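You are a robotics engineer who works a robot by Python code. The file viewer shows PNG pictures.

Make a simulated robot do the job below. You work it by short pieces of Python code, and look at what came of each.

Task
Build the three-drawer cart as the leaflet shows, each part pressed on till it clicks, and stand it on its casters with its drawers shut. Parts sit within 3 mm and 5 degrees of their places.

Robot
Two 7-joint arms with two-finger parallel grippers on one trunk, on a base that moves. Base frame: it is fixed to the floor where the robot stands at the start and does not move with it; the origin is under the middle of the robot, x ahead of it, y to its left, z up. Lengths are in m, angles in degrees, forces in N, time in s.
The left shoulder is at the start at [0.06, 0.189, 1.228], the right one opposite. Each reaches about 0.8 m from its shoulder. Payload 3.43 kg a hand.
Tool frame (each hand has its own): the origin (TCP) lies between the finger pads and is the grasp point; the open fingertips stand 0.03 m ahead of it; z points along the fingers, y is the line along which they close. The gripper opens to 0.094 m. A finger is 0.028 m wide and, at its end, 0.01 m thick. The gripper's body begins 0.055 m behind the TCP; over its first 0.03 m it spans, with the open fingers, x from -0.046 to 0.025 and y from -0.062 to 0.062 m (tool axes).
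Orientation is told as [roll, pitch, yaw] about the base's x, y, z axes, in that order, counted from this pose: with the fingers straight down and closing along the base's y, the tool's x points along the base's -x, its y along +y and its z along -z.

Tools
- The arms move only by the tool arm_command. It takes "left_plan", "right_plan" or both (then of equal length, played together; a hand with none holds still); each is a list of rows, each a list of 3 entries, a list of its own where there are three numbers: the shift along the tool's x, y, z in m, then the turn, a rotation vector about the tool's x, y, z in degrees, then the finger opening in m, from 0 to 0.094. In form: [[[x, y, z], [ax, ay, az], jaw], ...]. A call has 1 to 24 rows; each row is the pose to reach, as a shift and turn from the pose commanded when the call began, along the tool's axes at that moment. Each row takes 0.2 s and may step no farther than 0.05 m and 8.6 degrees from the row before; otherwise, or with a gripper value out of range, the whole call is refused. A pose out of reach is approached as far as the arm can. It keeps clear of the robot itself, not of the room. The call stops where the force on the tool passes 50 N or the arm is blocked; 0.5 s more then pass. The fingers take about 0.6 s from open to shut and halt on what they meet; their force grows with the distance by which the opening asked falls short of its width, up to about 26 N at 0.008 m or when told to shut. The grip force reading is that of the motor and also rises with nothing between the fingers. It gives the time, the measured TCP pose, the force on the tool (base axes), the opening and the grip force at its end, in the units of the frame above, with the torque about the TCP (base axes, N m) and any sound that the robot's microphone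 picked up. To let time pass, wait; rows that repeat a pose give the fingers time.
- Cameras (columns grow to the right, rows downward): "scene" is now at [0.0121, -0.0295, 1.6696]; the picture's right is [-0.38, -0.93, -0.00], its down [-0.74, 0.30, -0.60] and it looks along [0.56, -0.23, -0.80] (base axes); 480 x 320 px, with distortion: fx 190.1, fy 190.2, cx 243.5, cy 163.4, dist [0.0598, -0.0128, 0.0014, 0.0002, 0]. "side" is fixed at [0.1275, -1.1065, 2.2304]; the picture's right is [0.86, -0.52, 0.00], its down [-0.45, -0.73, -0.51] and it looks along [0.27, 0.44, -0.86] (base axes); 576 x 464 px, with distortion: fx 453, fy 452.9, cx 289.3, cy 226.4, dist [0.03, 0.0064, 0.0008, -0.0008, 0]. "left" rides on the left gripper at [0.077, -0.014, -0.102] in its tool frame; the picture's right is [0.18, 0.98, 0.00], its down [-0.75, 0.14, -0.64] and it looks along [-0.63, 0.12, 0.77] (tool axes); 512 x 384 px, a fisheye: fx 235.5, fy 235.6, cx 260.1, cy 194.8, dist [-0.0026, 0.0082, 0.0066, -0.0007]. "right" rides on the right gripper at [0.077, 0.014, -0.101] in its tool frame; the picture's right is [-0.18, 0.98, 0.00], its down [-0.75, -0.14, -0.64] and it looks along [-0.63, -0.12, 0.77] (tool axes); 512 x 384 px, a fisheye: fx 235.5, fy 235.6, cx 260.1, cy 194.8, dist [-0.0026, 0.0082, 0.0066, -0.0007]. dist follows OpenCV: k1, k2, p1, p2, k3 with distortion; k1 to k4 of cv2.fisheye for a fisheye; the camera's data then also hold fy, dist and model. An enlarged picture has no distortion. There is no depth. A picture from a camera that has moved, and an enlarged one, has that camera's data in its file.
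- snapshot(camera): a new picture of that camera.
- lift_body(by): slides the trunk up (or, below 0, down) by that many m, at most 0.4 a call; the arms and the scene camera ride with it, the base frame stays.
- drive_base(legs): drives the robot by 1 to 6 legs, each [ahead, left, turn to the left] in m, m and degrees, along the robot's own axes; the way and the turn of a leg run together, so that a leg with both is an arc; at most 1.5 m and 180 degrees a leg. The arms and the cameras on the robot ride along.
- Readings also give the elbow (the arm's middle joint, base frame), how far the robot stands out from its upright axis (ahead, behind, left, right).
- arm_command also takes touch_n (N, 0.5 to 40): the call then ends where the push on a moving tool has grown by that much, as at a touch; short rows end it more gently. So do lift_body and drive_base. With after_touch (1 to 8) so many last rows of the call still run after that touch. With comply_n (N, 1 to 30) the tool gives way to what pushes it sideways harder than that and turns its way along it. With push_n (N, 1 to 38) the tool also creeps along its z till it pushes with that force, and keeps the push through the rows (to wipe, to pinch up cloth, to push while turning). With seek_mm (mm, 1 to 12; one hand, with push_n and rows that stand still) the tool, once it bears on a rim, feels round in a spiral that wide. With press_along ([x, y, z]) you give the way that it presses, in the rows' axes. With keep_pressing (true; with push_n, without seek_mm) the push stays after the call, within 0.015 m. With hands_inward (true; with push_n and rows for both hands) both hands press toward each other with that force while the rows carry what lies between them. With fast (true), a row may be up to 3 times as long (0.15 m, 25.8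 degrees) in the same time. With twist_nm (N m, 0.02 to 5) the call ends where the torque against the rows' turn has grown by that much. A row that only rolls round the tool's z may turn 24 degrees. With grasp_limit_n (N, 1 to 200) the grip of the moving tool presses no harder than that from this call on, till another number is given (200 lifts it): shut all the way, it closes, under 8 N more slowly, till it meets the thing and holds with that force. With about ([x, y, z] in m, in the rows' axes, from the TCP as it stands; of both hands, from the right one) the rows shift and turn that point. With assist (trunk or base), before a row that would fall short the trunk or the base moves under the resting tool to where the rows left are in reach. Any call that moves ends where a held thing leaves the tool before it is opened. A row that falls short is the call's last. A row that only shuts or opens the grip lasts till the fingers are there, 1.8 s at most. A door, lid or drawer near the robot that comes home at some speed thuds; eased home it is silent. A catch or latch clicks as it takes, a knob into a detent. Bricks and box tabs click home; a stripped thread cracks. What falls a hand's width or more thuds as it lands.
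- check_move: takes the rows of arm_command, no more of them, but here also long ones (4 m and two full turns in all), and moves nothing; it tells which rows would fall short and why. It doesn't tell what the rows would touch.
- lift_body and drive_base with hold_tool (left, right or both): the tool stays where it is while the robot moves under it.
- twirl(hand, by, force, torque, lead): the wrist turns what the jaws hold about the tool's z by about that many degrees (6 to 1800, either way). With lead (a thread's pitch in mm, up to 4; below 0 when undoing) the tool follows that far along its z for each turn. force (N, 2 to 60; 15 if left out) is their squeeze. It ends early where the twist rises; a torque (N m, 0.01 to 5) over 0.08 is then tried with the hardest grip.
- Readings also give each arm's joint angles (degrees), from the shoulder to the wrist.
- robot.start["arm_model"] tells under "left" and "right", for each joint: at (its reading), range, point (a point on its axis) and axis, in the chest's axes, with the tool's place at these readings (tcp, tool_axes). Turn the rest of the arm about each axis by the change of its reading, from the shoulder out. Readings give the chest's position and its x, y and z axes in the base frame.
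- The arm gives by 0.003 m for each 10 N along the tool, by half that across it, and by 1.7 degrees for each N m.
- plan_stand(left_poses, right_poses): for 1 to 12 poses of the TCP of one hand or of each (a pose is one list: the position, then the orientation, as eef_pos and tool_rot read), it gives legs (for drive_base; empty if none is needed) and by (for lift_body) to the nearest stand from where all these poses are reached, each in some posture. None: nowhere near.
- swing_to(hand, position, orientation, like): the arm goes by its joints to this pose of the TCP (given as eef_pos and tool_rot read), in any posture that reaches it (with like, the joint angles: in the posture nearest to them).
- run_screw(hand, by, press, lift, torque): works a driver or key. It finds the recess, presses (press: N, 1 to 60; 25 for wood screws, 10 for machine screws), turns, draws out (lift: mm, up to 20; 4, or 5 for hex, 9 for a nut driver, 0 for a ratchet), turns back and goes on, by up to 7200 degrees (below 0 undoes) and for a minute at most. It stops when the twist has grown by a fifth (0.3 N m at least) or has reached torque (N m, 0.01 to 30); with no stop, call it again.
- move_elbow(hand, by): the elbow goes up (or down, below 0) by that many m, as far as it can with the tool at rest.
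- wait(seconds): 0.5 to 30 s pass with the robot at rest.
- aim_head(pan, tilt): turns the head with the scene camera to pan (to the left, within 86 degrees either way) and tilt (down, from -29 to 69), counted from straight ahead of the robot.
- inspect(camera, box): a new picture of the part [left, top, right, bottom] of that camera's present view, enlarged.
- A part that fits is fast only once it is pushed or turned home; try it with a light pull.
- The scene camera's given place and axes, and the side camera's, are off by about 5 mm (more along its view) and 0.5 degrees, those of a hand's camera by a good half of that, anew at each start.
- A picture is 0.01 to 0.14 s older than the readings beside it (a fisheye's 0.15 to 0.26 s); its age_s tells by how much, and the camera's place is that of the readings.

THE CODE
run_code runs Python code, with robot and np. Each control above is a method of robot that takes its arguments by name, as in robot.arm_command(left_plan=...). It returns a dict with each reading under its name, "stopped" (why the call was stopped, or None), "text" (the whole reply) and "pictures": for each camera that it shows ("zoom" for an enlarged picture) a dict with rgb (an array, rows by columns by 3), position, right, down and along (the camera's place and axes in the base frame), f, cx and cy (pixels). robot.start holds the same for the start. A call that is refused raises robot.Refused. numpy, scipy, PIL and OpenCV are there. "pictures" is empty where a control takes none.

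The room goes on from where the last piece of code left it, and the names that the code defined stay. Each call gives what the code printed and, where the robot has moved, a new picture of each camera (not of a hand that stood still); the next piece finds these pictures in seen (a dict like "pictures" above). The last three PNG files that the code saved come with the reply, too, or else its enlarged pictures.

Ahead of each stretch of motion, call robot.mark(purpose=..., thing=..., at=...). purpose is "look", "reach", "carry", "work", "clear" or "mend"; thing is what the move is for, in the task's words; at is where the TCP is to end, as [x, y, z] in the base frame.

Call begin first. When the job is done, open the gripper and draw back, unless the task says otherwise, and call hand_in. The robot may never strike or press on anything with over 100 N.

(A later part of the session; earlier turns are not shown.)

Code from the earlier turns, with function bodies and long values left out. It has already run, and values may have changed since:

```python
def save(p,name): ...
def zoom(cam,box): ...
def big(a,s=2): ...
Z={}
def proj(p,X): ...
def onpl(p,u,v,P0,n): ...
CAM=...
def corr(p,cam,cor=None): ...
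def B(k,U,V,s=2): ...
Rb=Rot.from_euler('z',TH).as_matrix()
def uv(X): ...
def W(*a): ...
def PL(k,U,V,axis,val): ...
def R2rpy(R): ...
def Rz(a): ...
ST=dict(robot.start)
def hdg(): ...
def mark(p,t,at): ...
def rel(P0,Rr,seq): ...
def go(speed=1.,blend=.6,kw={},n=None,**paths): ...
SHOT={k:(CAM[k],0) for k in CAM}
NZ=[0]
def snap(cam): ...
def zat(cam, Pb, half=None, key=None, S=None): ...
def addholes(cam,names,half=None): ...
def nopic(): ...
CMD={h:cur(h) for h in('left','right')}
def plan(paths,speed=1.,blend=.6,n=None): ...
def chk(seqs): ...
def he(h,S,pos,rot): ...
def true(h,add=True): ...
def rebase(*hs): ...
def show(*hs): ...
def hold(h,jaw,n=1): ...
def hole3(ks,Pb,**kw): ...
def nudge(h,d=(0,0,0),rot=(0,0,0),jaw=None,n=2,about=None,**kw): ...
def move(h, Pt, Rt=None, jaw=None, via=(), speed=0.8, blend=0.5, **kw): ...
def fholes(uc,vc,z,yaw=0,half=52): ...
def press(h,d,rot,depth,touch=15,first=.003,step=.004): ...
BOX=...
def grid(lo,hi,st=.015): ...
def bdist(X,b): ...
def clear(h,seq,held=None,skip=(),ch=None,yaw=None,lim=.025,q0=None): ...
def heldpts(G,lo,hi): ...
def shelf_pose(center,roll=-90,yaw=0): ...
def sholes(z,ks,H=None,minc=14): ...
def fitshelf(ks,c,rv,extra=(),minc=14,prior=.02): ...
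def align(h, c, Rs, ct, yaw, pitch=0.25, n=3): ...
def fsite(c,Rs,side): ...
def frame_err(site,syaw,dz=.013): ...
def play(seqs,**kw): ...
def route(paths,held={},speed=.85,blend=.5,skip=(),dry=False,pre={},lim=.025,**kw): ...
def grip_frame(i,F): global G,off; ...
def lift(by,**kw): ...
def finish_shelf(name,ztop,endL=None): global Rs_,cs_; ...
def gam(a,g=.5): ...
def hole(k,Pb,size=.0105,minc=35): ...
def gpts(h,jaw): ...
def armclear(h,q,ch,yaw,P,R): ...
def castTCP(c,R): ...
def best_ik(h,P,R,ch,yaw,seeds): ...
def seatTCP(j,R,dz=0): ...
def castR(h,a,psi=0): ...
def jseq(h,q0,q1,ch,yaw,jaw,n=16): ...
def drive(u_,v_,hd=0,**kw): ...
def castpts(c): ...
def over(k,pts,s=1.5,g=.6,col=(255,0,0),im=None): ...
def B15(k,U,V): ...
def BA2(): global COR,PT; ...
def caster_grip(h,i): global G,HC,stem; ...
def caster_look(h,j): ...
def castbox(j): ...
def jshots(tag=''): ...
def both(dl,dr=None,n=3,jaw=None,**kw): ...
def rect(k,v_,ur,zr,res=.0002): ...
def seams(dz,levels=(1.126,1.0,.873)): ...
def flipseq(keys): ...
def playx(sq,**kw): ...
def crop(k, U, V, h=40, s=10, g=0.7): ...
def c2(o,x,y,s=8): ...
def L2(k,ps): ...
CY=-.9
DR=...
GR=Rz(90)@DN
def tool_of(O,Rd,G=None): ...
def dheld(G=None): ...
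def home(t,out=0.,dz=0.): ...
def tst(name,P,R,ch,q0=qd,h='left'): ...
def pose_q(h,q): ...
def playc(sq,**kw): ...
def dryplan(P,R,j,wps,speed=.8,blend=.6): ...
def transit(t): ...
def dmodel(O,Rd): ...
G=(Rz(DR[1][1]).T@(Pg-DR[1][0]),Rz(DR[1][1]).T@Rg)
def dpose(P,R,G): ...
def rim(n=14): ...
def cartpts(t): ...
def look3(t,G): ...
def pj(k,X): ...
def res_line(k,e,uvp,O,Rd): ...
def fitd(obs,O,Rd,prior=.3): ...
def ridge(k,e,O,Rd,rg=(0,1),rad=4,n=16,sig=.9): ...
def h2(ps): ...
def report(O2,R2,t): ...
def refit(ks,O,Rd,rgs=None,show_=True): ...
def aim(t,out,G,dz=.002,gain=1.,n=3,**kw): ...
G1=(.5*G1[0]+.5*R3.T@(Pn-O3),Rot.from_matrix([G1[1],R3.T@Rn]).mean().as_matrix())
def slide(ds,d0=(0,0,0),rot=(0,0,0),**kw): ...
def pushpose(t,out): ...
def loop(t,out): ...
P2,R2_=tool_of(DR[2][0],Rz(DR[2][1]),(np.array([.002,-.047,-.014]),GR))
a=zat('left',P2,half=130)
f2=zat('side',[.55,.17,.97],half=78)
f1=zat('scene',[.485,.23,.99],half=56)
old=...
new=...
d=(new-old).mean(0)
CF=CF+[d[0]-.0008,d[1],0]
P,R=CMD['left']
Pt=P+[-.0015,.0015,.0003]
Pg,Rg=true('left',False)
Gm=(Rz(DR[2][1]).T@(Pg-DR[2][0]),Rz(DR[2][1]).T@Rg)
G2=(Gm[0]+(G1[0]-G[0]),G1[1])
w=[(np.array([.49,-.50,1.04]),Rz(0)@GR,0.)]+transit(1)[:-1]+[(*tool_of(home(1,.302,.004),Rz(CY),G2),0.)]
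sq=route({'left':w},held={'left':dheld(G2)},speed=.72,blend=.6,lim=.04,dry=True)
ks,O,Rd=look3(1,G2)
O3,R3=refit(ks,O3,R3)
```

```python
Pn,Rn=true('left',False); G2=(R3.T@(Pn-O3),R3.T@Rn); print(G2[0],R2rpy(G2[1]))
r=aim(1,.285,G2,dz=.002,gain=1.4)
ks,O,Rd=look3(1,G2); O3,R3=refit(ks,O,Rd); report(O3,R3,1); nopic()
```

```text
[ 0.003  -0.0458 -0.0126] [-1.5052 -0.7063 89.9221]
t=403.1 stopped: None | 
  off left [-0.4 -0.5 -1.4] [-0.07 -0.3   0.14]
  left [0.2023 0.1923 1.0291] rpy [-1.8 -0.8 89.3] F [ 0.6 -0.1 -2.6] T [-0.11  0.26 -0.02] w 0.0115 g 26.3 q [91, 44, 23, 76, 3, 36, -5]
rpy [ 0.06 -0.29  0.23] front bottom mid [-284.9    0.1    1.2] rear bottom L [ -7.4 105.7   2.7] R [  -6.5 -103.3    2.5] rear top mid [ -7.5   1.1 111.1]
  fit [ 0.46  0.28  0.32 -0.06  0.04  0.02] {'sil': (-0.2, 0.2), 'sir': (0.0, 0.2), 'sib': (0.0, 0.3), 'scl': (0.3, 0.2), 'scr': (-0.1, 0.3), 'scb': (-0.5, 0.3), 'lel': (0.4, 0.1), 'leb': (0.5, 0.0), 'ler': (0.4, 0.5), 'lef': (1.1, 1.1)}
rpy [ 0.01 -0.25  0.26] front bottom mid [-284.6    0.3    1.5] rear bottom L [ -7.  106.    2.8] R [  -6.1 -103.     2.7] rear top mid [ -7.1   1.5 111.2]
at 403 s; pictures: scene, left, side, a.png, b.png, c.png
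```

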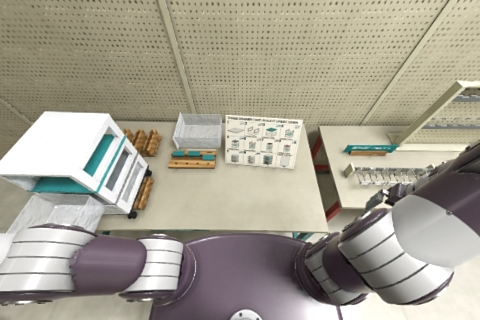

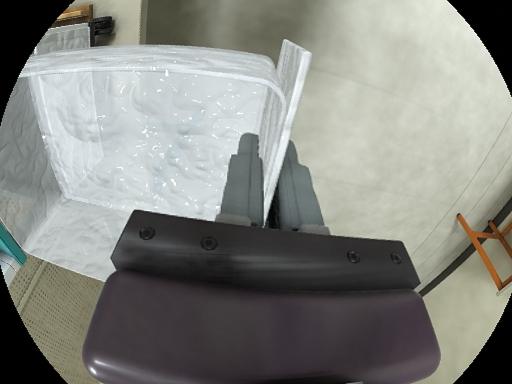

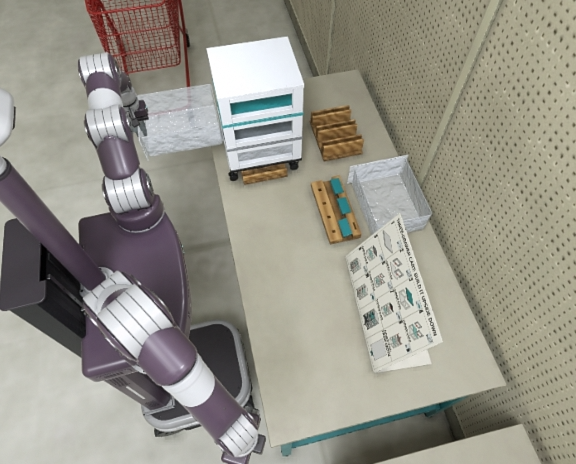

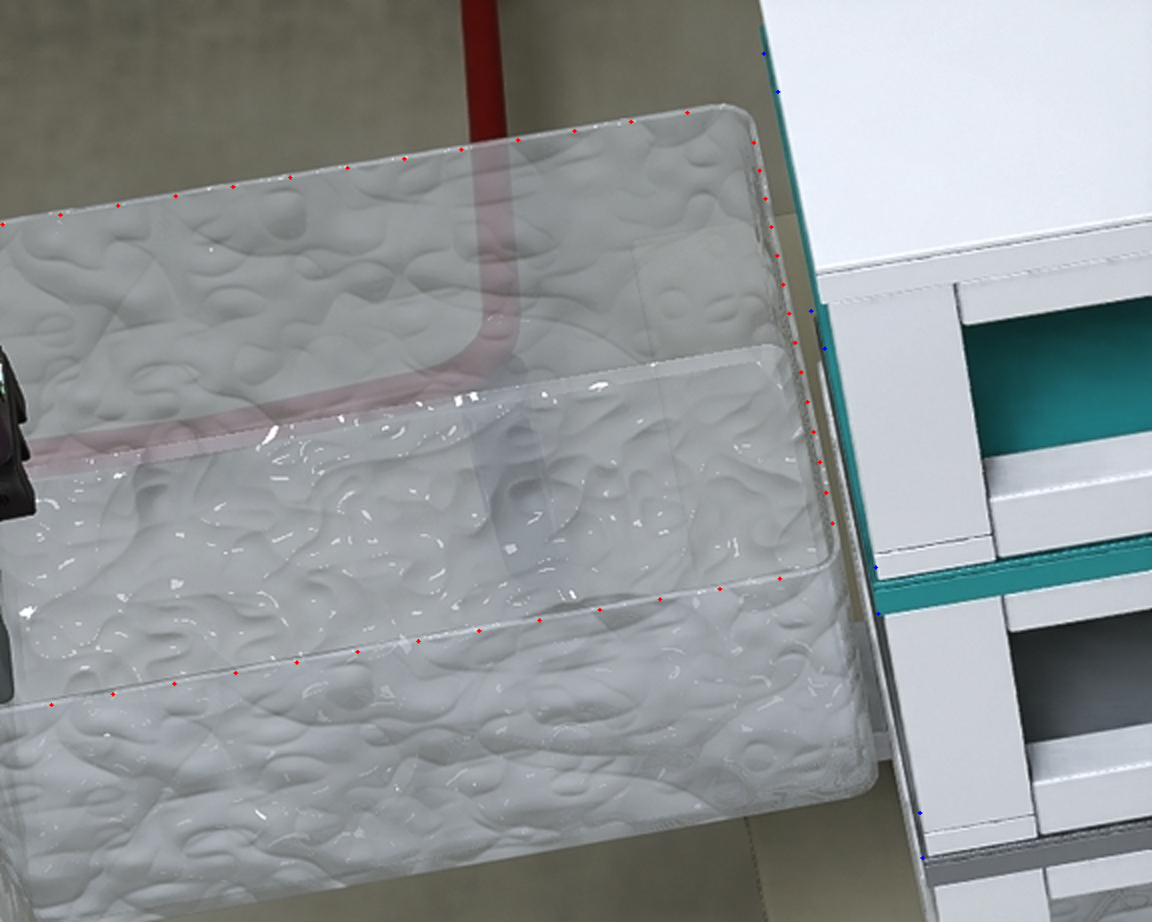

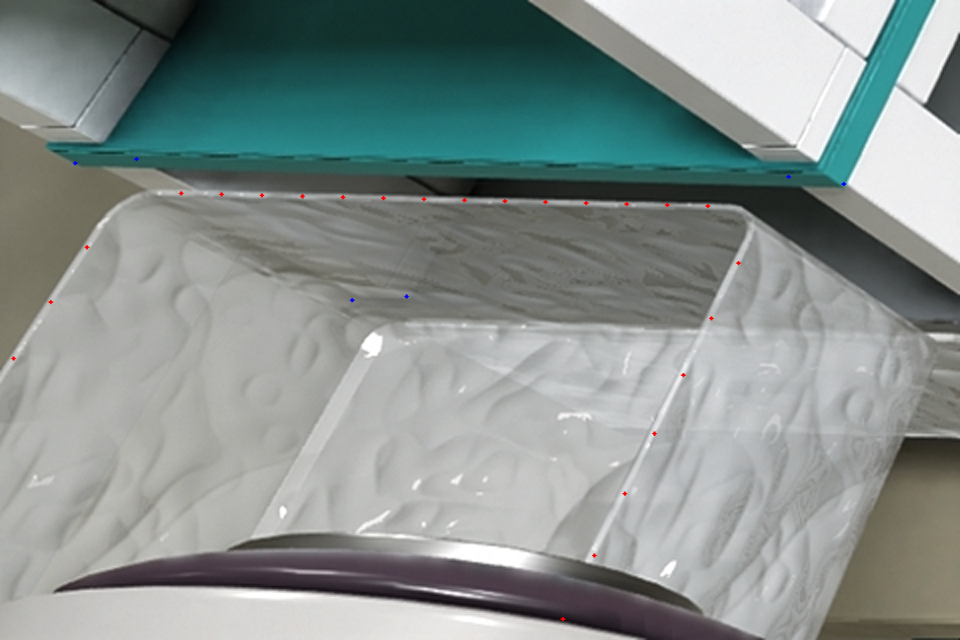

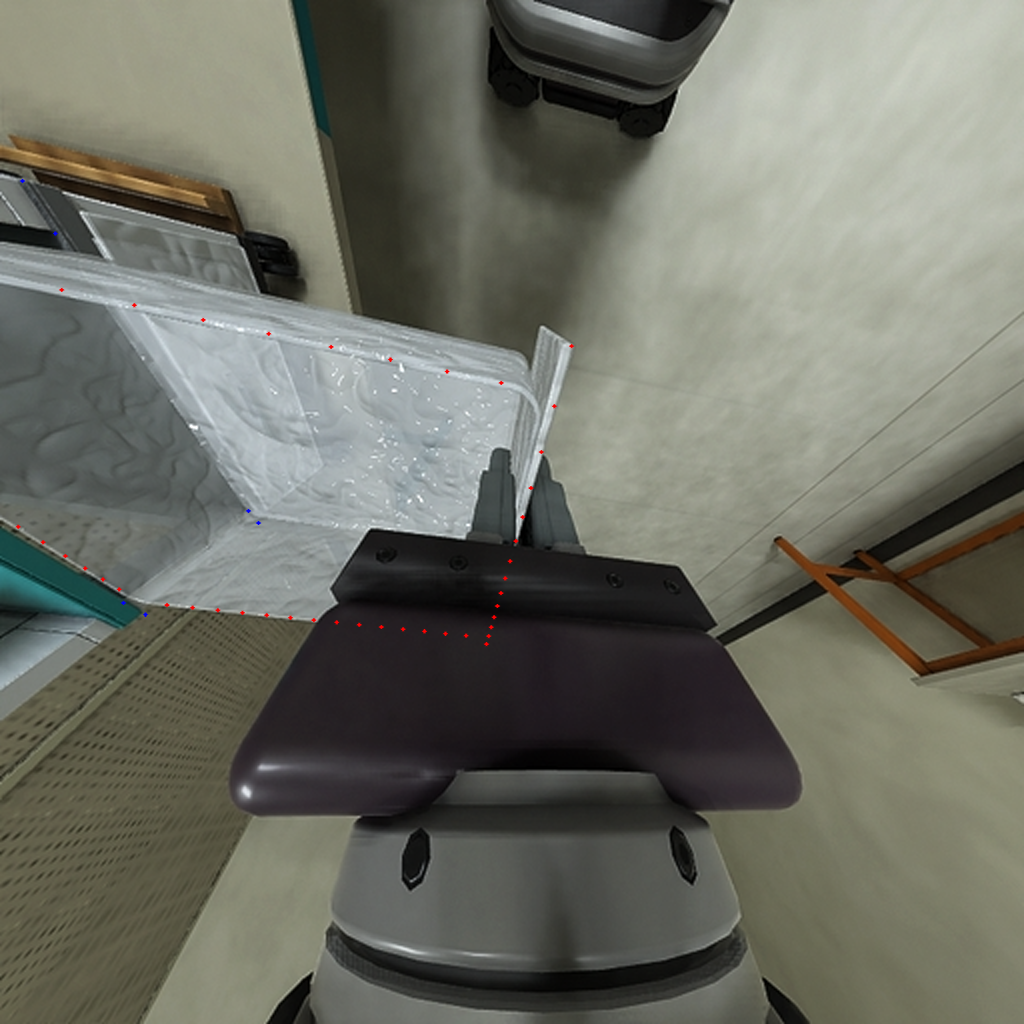

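```python
r=slide([.002,.006,.011,.016,.021],[0,-.0004,-.0005],(0,.18,-.18),touch_n=2.5)
report(*dpose(*true('left',False),G2),1)
k=zat('side',CF+[0,-.11,1.0],half=26); save(over(k,cartpts(1),2,1.,col=(0,0,255)),'a.png')
```

```text
t=405.0 stopped: stopped in row 5 (left hand): the force on the tool changed by as much as was asked; the commanded pose now lies on the row's line, as far along as the tool got | 
  off left [-1.9  0.5 -0.9] [-0.03 -0.38  0.19]
  left [0.2217 0.1924 1.0286] rpy [-1.8 -0.8 89.2] F [-0.2  0.  -1.6] T [-0.12  0.28 -0.01] w 0.0115 g 26.4 q [89, 44, 23, 76, 3, 36, -3]
rpy [ 0.08 -0.28  0.15] front bottom mid [-265.5    0.5    0.7] rear bottom L [ 12.2 105.7   2.3] R [  12.7 -103.3    2. ] rear top mid [ 11.9   1.1 110.6]
at 405 s; pictures: scene, left, side, a.png
```

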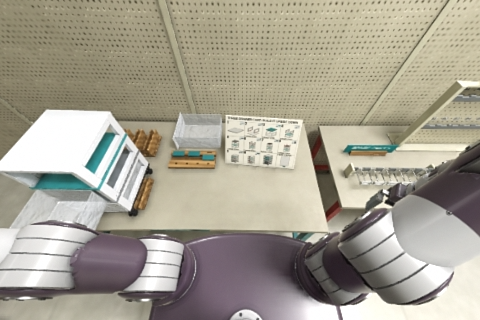

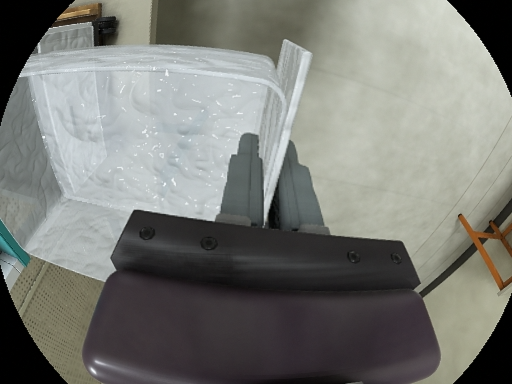

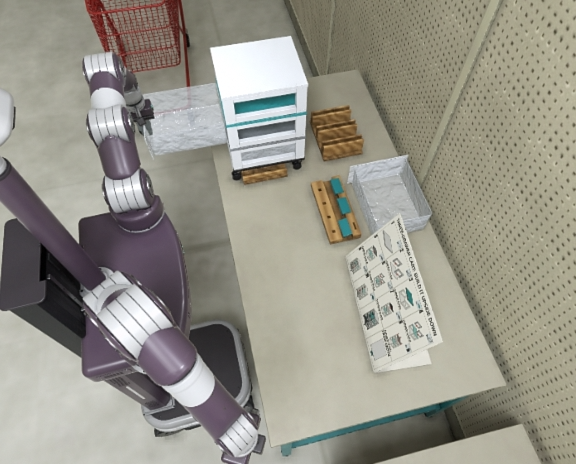

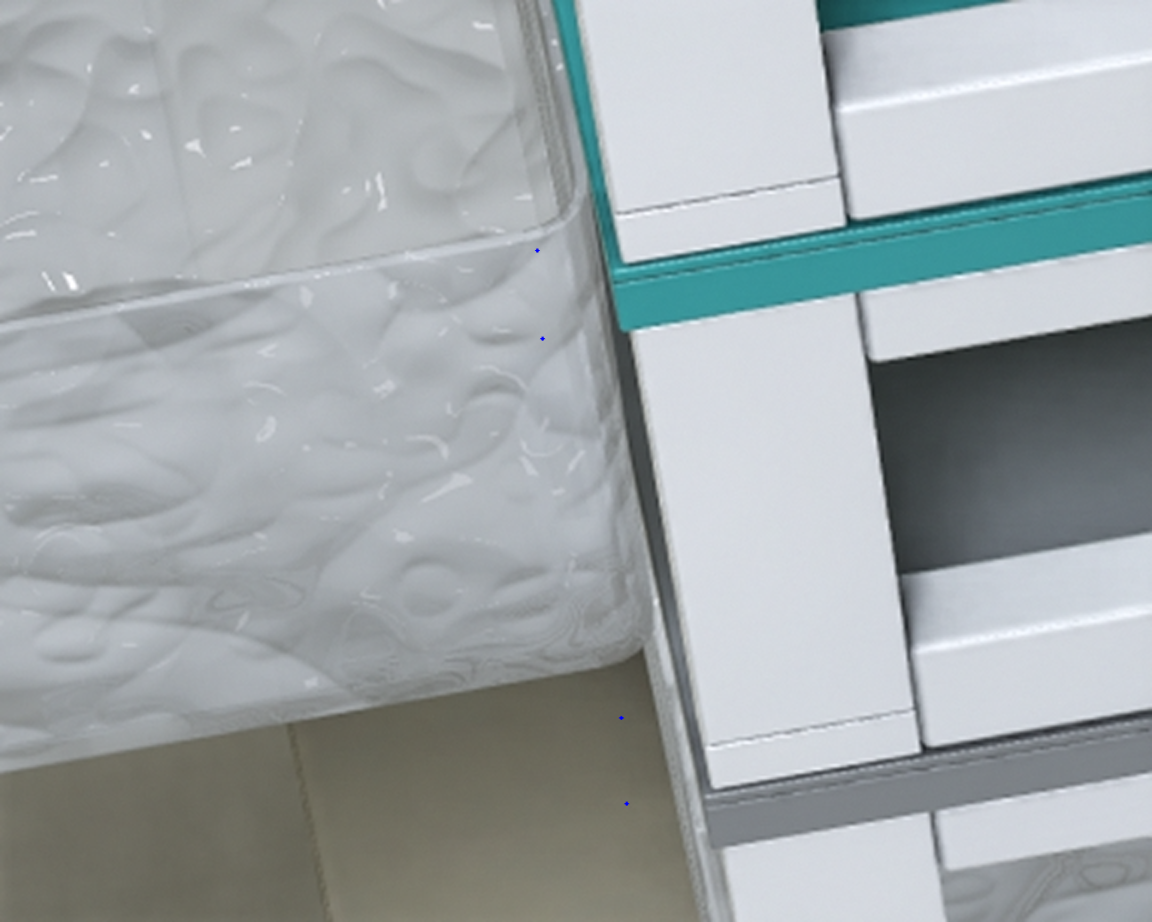

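```python
f2=zat('side',[.55,.17,.97],half=78); save(over(f2,cartpts(1),2,.9),'a.png')
ks,O,Rd=look3(1,G2); O3,R3=refit(ks,O,Rd); report(O3,R3,1)
save(over(f2,cartpts(1),2,.9),'a.png')
k5=zat('scene',CF+[0.01,-.0,1.03],half=36); save(over(k5,rim(20)@R3.T+O3,2,1.),'b.png')
k6=zat('left',CF+[0.01,.1,1.03],half=30); save(over(k6,rim(30)@R3.T+O3,2,.7),'c.png')
```

```text
fit [ 0.45  0.23  1.09 -0.05  0.15  0.16] {'sil': (-0.3, 0.2), 'sir': (-0.3, 0.1), 'sib': (0.1, 0.4), 'scl': (0.0, 0.1), 'scr': (0.0, 0.3), 'scb': (-0.7, 0.5), 'lel': (0.8, 0.0), 'leb': (0.3, 0.1), 'ler': (1.1, 0.5), 'lef': (1.0, 1.1)}
rpy [ 0.03 -0.14  0.31] front bottom mid [-265.4    0.7    1.8] rear bottom L [ 12.1 106.7   2.5] R [  13.2 -102.3    2.4] rear top mid [ 12.4   2.1 111. ]
at 405 s; pictures: a.png, b.png, c.png
```

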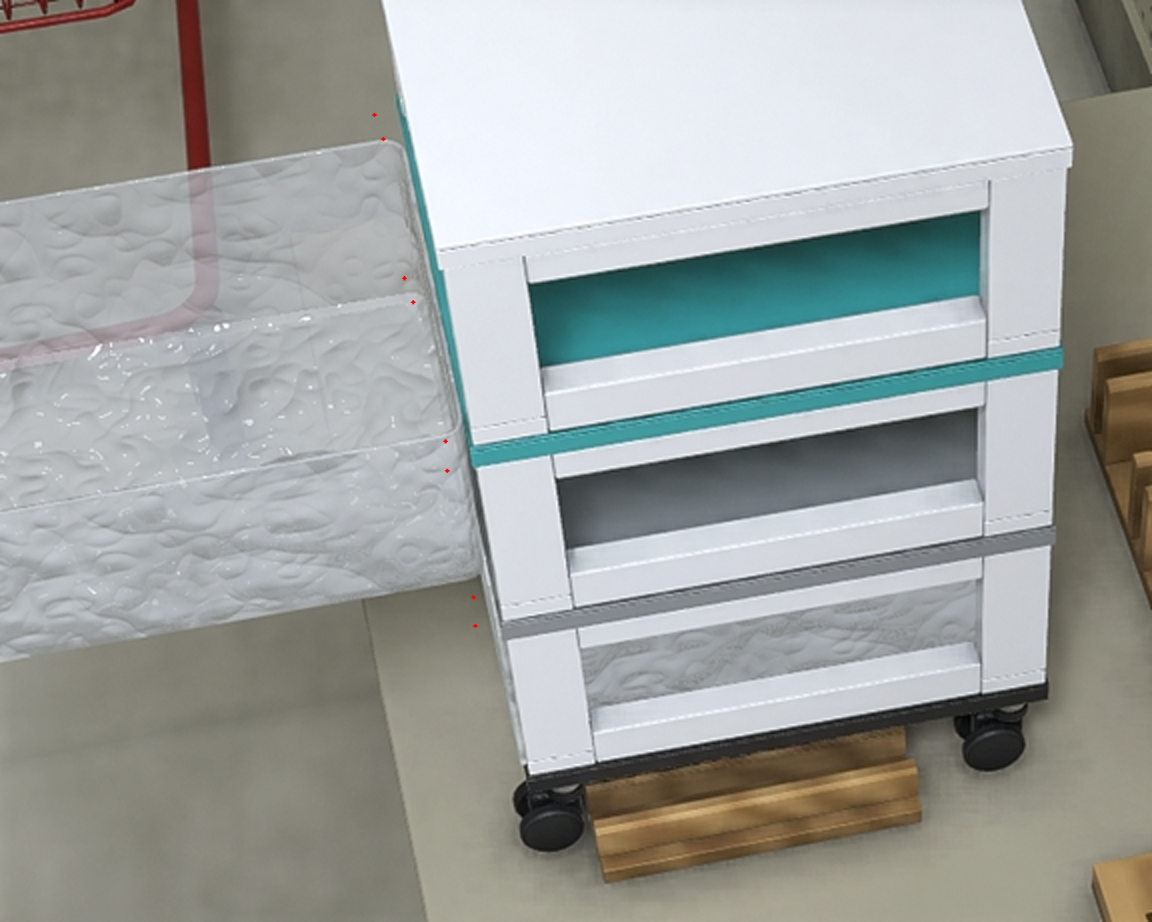

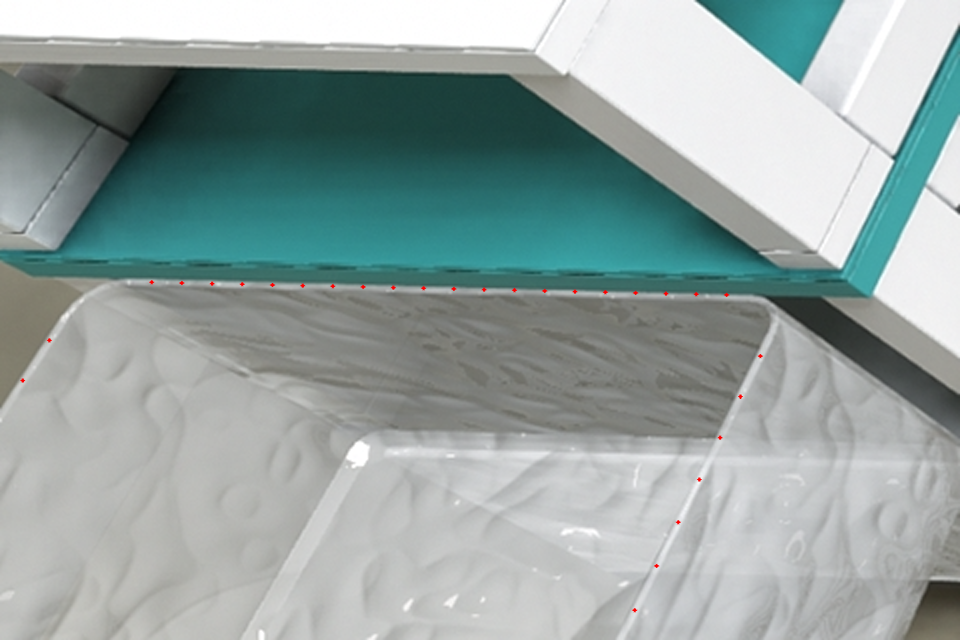

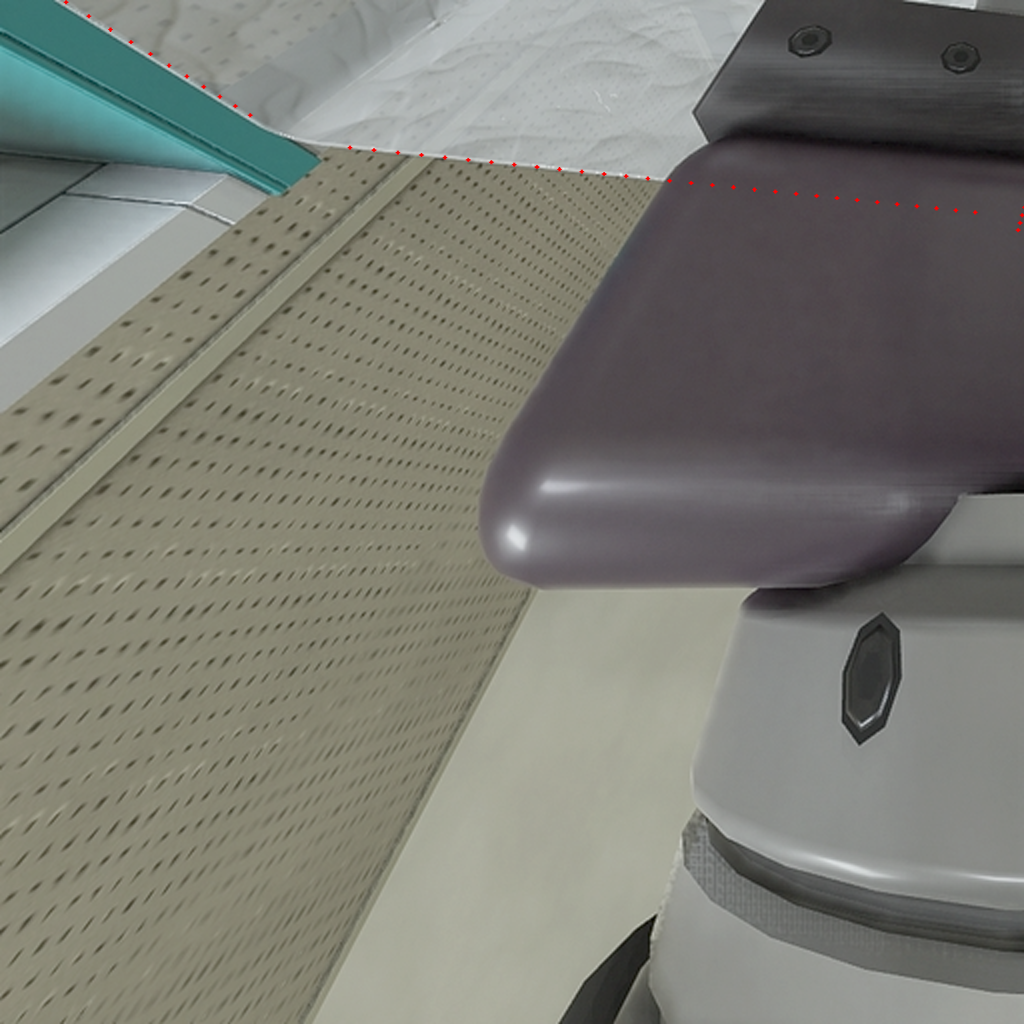

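```python
new2=np.array([PL(f2,*p,2,z)[:2] for p,z in zip([(437,250),(1072,147),(470,446),(1063,347),(502,622),(1055,527),(528,775),(1047,683)],[1.184,1.184,1.0585,1.0585,.932,.932,.8057,.8057])])
print(((new2-new)*1000).round(1))
S=snap('left'); print(pj_:=proj(corr(S,'left'),W(CF+[0.012,.08,1.045]))[0])
z=zoom('left',[4,228,40,270]); save(big(gam(z['rgb'],.7),2),'c.png')
k7=zat('scene',CF+[0.012,-.09,1.04],half=14); save(big(gam(Z[k7]['rgb'],.9),2),'b.png')
```

```text
[[12.3 -0.5]
 [12.6  0.2]
 [12.3 -0.4]
 [12.6  0.3]
 [12.2 -0.3]
 [12.7 -0.3]
 [12.5 -0.3]
 [12.4 -0.2]]
[ 14.6071 240.4554]
at 405 s; pictures: c.png, b.png
```

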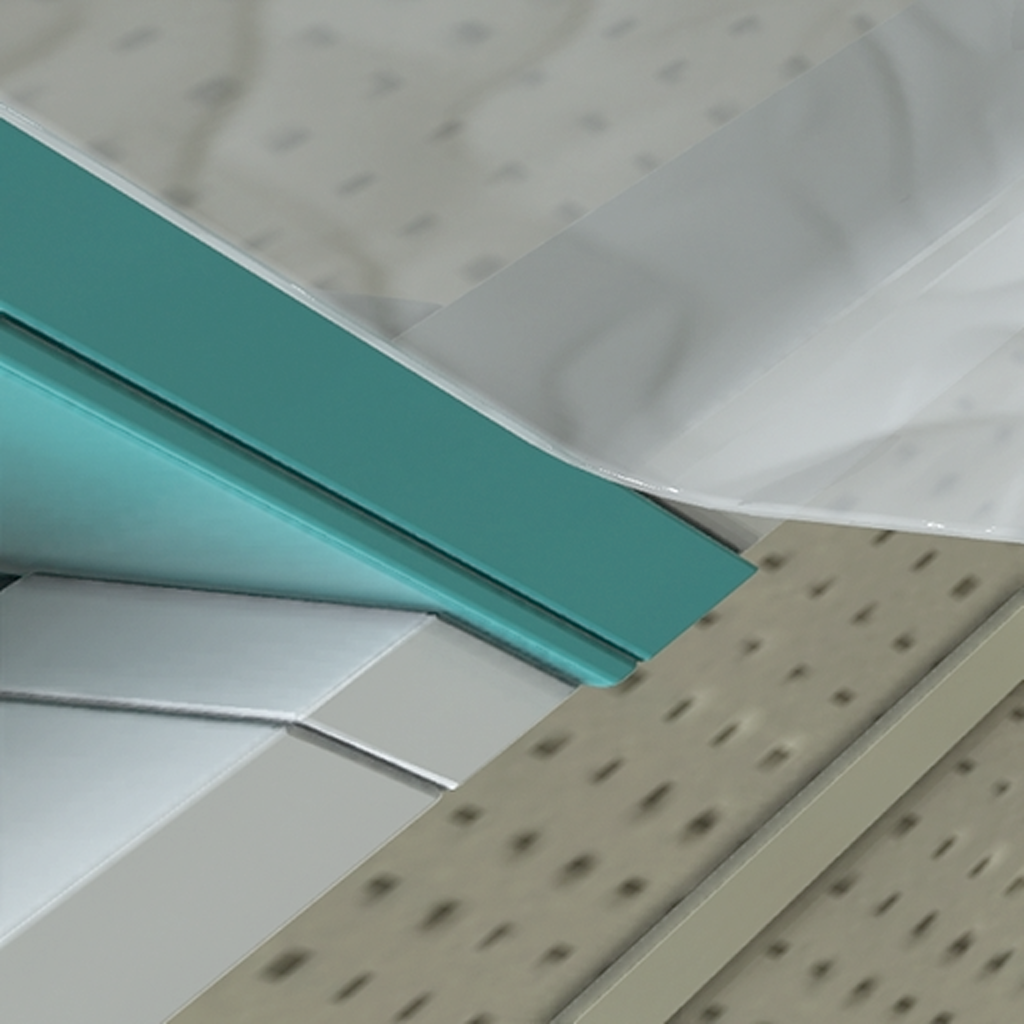

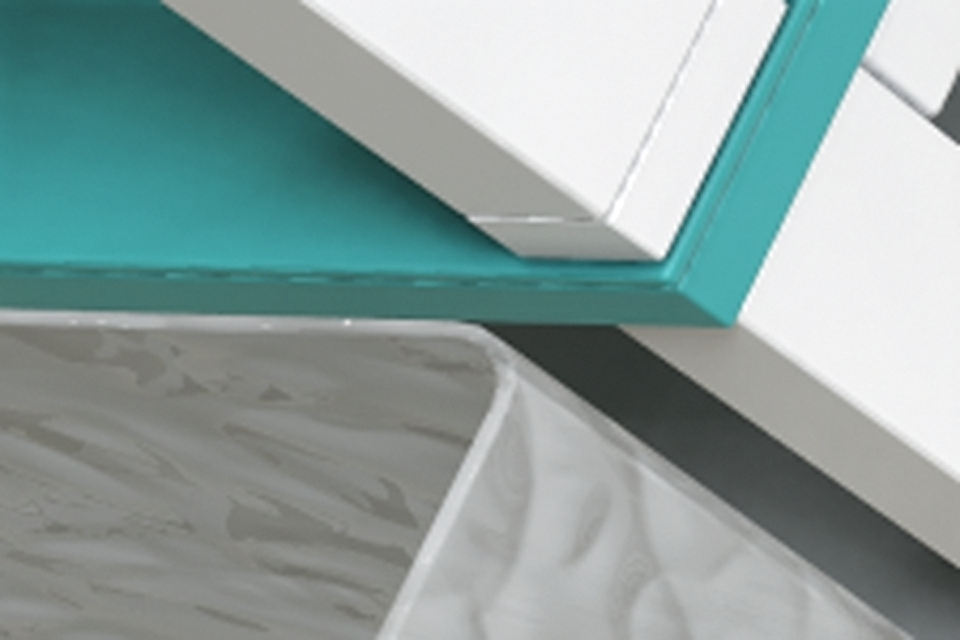

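```python
d=(new2-new).mean(0); CF=CF+[d[0],d[1],0]; print(CF); BOX['cart']=([.495,.102,.742],[.79,.359,1.185]); BOX['lugs']=([.477,.20,.86],[.50,.265,.89])
mark('mend','second drawer caught on the shelf edge',tool_of(home(1,.26),Rz(CY),G2)[0])
r=slide([-.002,-.002],[0,-.0007,-.0033])
O,Rd=dpose(*true('left',False),G2); report(O,Rd,1)
z=zoom('left',[4,228,40,270]); save(big(gam(z['rgb'],.7),2),'c.png')
```

```text
[0.4977 0.2335 0.    ]
t=405.5 stopped: None | 
  off left [-0.5 -1.1  0. ] [ 0.02 -0.09  0.11]
  left [0.2192 0.1906 1.0253] rpy [-1.9 -0.8 89.3] F [ 0.2 -0.2 -2.4] T [-0.11  0.28  0.01] w 0.0115 g 26.5 q [89, 44, 23, 76, 3, 36, -3]
rpy [ 0.11 -0.37  0.26] front bottom mid [-280.4   -1.3   -2.5] rear bottom L [ -2.8 104.5  -0.5] R [  -1.9 -104.5   -0.9] rear top mid [ -3.1  -0.2 107.8]
at 406 s; pictures: scene, left, side, c.png
```

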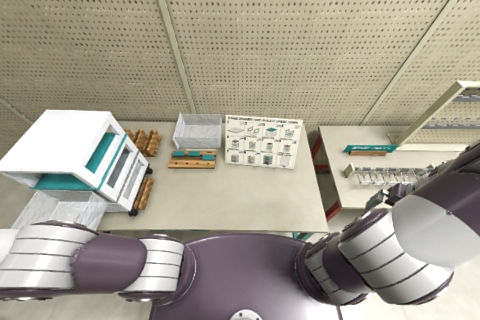

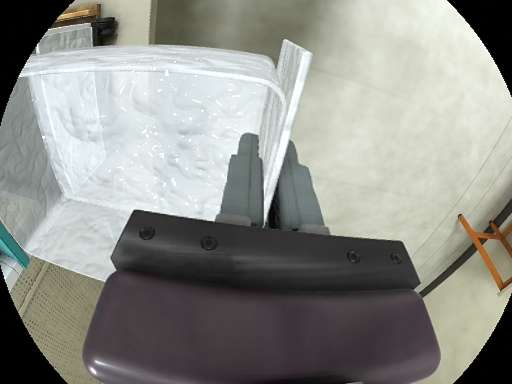

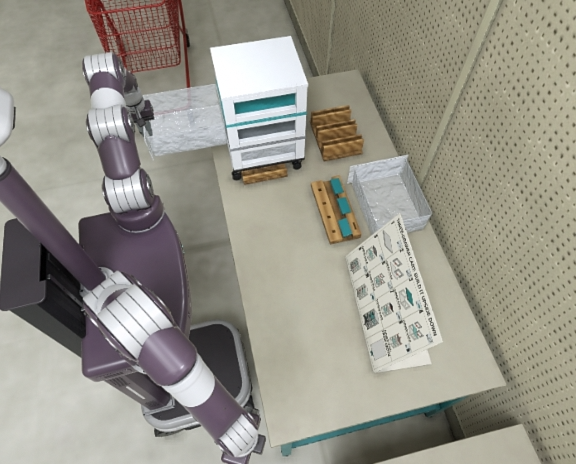

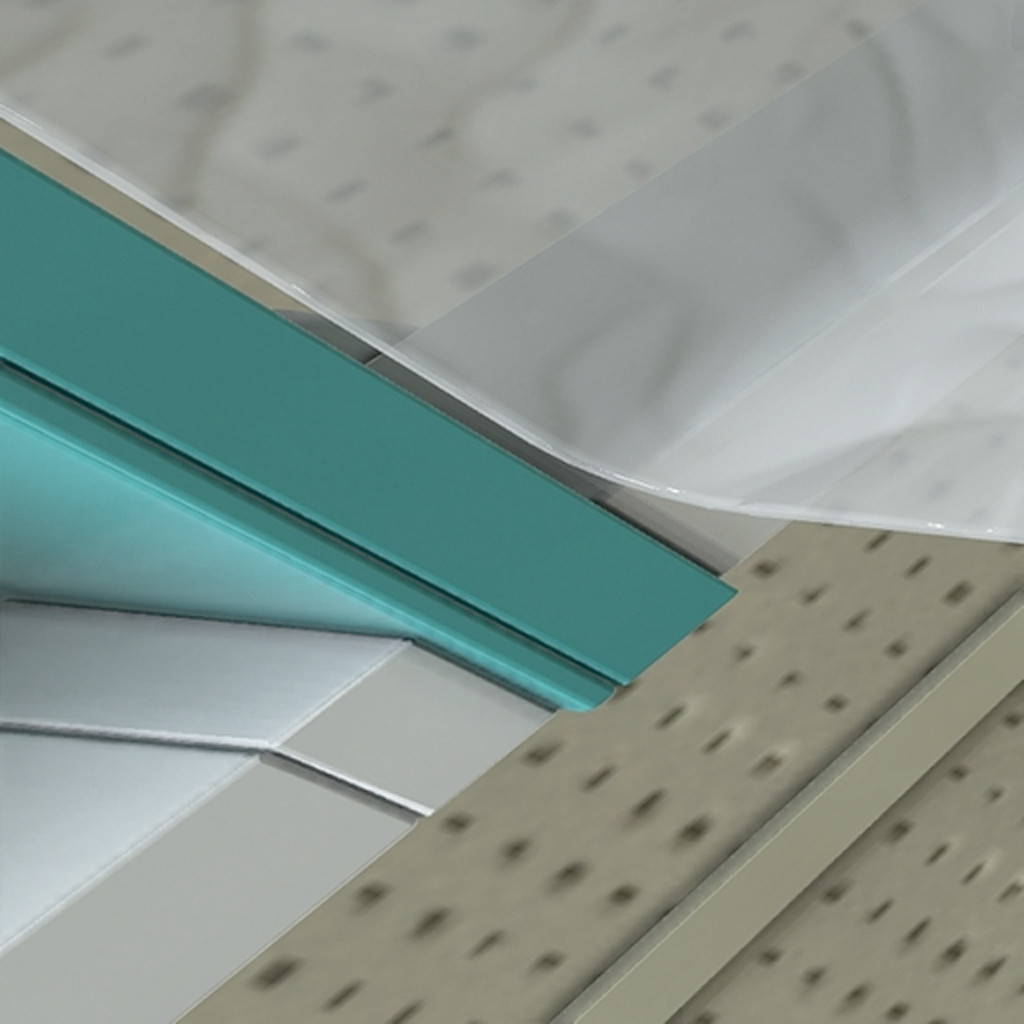

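```python
def addz(z,cam):
    NZ[0]+=1; k='z%d'%NZ[0]; Z[k]=z; CAM[k]=cam; SHOT[k]=(cam,ST['clock']); return k
def oncart(k,U,V,x):
    n=Rb@Rz(CY)[:,0]; X=uv(onpl(*B(k,U,V),W(CF+Rz(CY)@[x,0,0]),n)); return (Rz(CY).T@(X-CF))*1000
k=addz(z,'left')
for p in[(0,148),(275,312),(590,499),(738,592)]: print('teal',oncart(k,*p,0).round(1))
for p in[(0,117),(300,301),(500,428)]: print('rim ',oncart(k,*p,-.0028).round(1))
z2=zoom('left',[0,150,60,262]); k2_=addz(z2,'left'); save(big(gam(z2['rgb'],.7),2),'c.png')
```

```text
teal [  -0.    43.2 1041.4]
teal [  -0.    67.8 1041.4]
teal [  -0.   103.3 1041.3]
teal [  -0.   124.2 1041.6]
rim  [  -2.8   39.2 1040.8]
rim  [  -2.8   66.1 1040.8]
rim  [  -2.8   88.3 1041.2]
at 406 s; pictures: c.png
```

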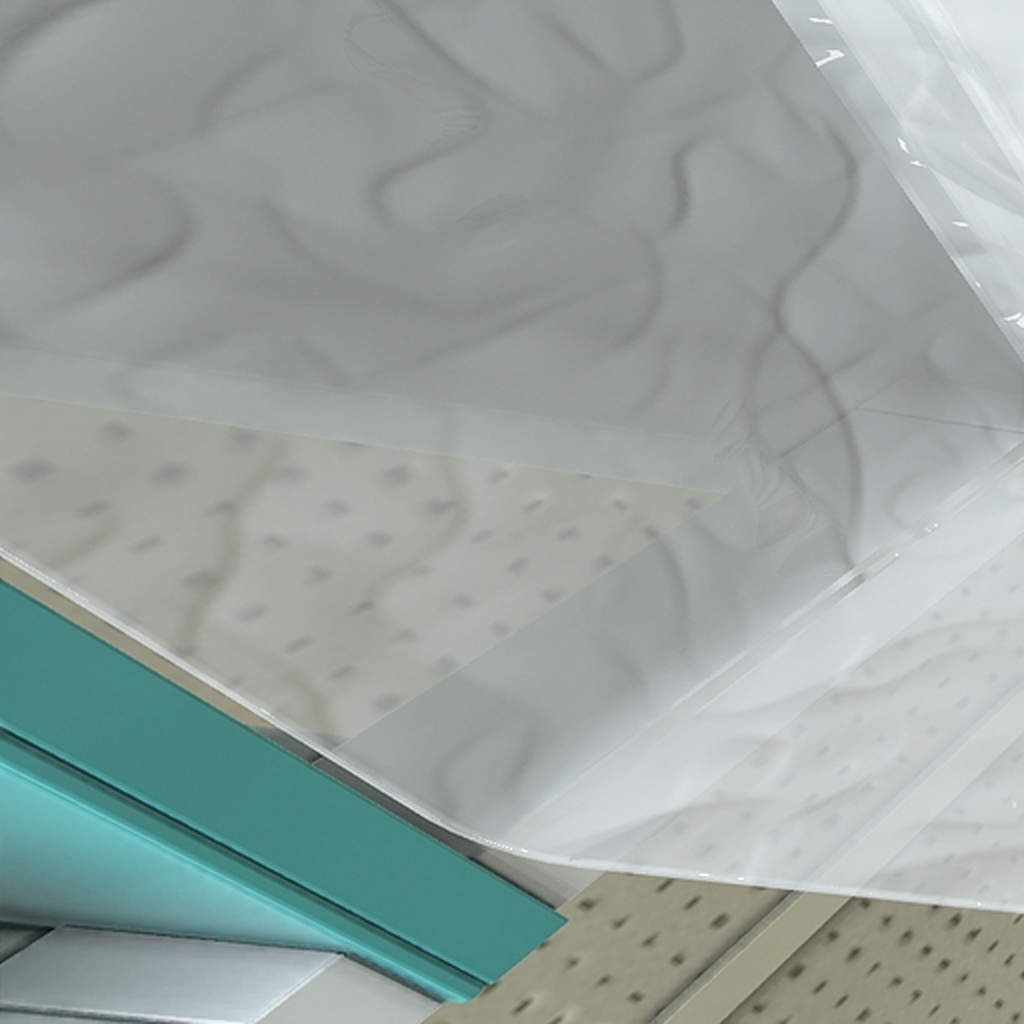

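```python
for p in[(0,358),(622,686),(0,405),(600,709)]: print('teal seam/top',oncart(k,*p,0).round(1))
for p in[(410,641),(560,710),(270,748),(430,816)]: print('post foot',oncart(k,*p,0.001).round(1))
print('scene teal corner',[oncart(k7,*p,0).round(1) for p in[(733,326),(680,286),(668,272)]],'post',[oncart(k7,*p,.001).round(1) for p in[(662,260),(520,257),(620,326)]])
k8=zat('side',CF+[0.02,-.125,.99],half=24); save(big(gam(Z[k8]['rgb'],1.),2),'a.png')
S=snap('left'); print(proj(corr(S,'left'),W(CF+[0.0,.10,.932]))[0])
z3=zoom('left',[50,185,86,225]); k9=addz(z3,'left'); im=Z[k9]['rgb'].astype(float); im=np.clip((im-np.percentile(im,1))/(np.percentile(im,99)-np.percentile(im,1))*255,0,255).astype(np.uint8); save(big(im,2),'b.png')
```

```text
teal seam/top [  -0.    58.6 1052.2]
teal seam/top [  -0.   124.  1052.3]
teal seam/top [  -0.    62.1 1054.7]
teal seam/top [  -0.   124.5 1054.6]
post foot [   1.   104.8 1056.1]
post foot [   1.   122.3 1055.7]
post foot [   1.   104.9 1066.4]
post foot [   1.   122.3 1066.4]
scene teal corner [array([  -0. , -125.2, 1042.3]), array([  -0. , -125.4, 1053.4]), array([  -0. , -126.3, 1057.2])] post [array([   1. , -125.9, 1058.4]), array([   1. , -108.2, 1058.2]), array([   1. , -108.6, 1039.3])]
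[ 63.8325 193.3475]
at 406 s; pictures: a.png, b.png
```

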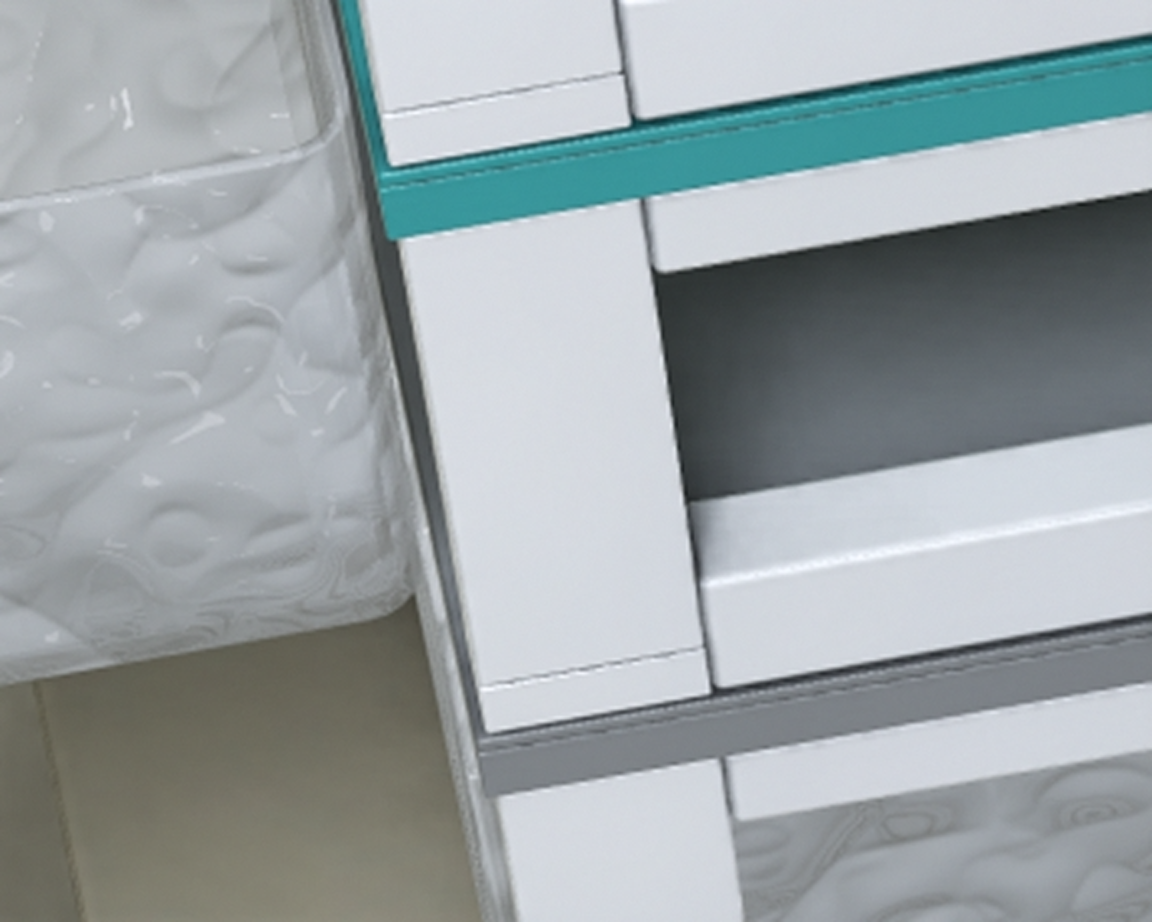

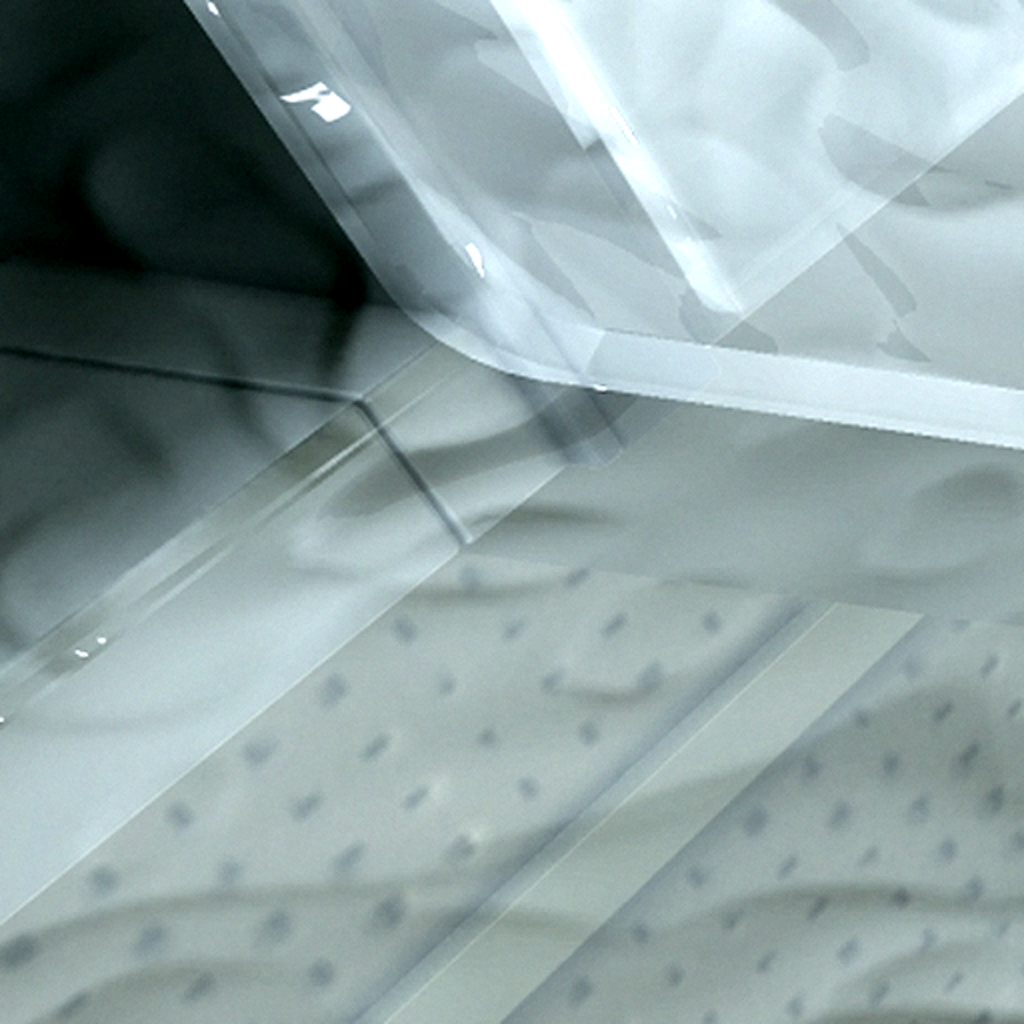

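```python
print([oncart(k9,*p,.001).round(1) for p in[(360,398),(468,545)]],oncart(k9,626,447,0).round(1),oncart(k9,600,468,0).round(1))
print('drawer floor inner edge',[oncart(k9,*p,-.0045).round(1) for p in[(185,0),(385,290)]])
```

```text
[array([  1. , 104.7, 940.2]), array([  1. , 122.5, 940.2])] [ -0.  124.2 925.5] [ -0.  124.1 928.3]
drawer floor inner edge [array([ -4.5,  63.9, 937.7]), array([ -4.5,  93.4, 937.9])]
at 406 s; pictures: none, as the robot has not moved
```

```python
mark('carry','second drawer',tool_of(home(1,.085),Rz(CY),G2)[0])
r=slide([.000,.004,.008,.011],[0,0,-.0014],(-.1,0,0),touch_n=2.5)
report(*dpose(*true('left',False),G2),1)
k=zat('side',CF+[0,-.11,1.0],half=26); save(over(k,cartpts(1),2,1.,col=(0,0,255)),'a.png')
```

```text
t=406.7 stopped: None | 
  off left [ 0.3 -0.5  0.8] [ 0.17 -0.01 -0.04]
  left [0.2308 0.1907 1.0247] rpy [-1.8 -0.9 89.2] F [ 0.1 -0.5 -1.3] T [-0.11  0.28 -0.01] w 0.0115 g 26.1 q [88, 44, 23, 76, 3, 35, -2]
rpy [ 0.16 -0.31  0.13] front bottom mid [-268.8   -0.9   -3.1] rear bottom L [  9.  104.3  -1.3] R [   9.5 -104.7   -1.9] rear top mid [  8.6  -0.5 106.9]
at 407 s; pictures: scene, left, side, a.png
```

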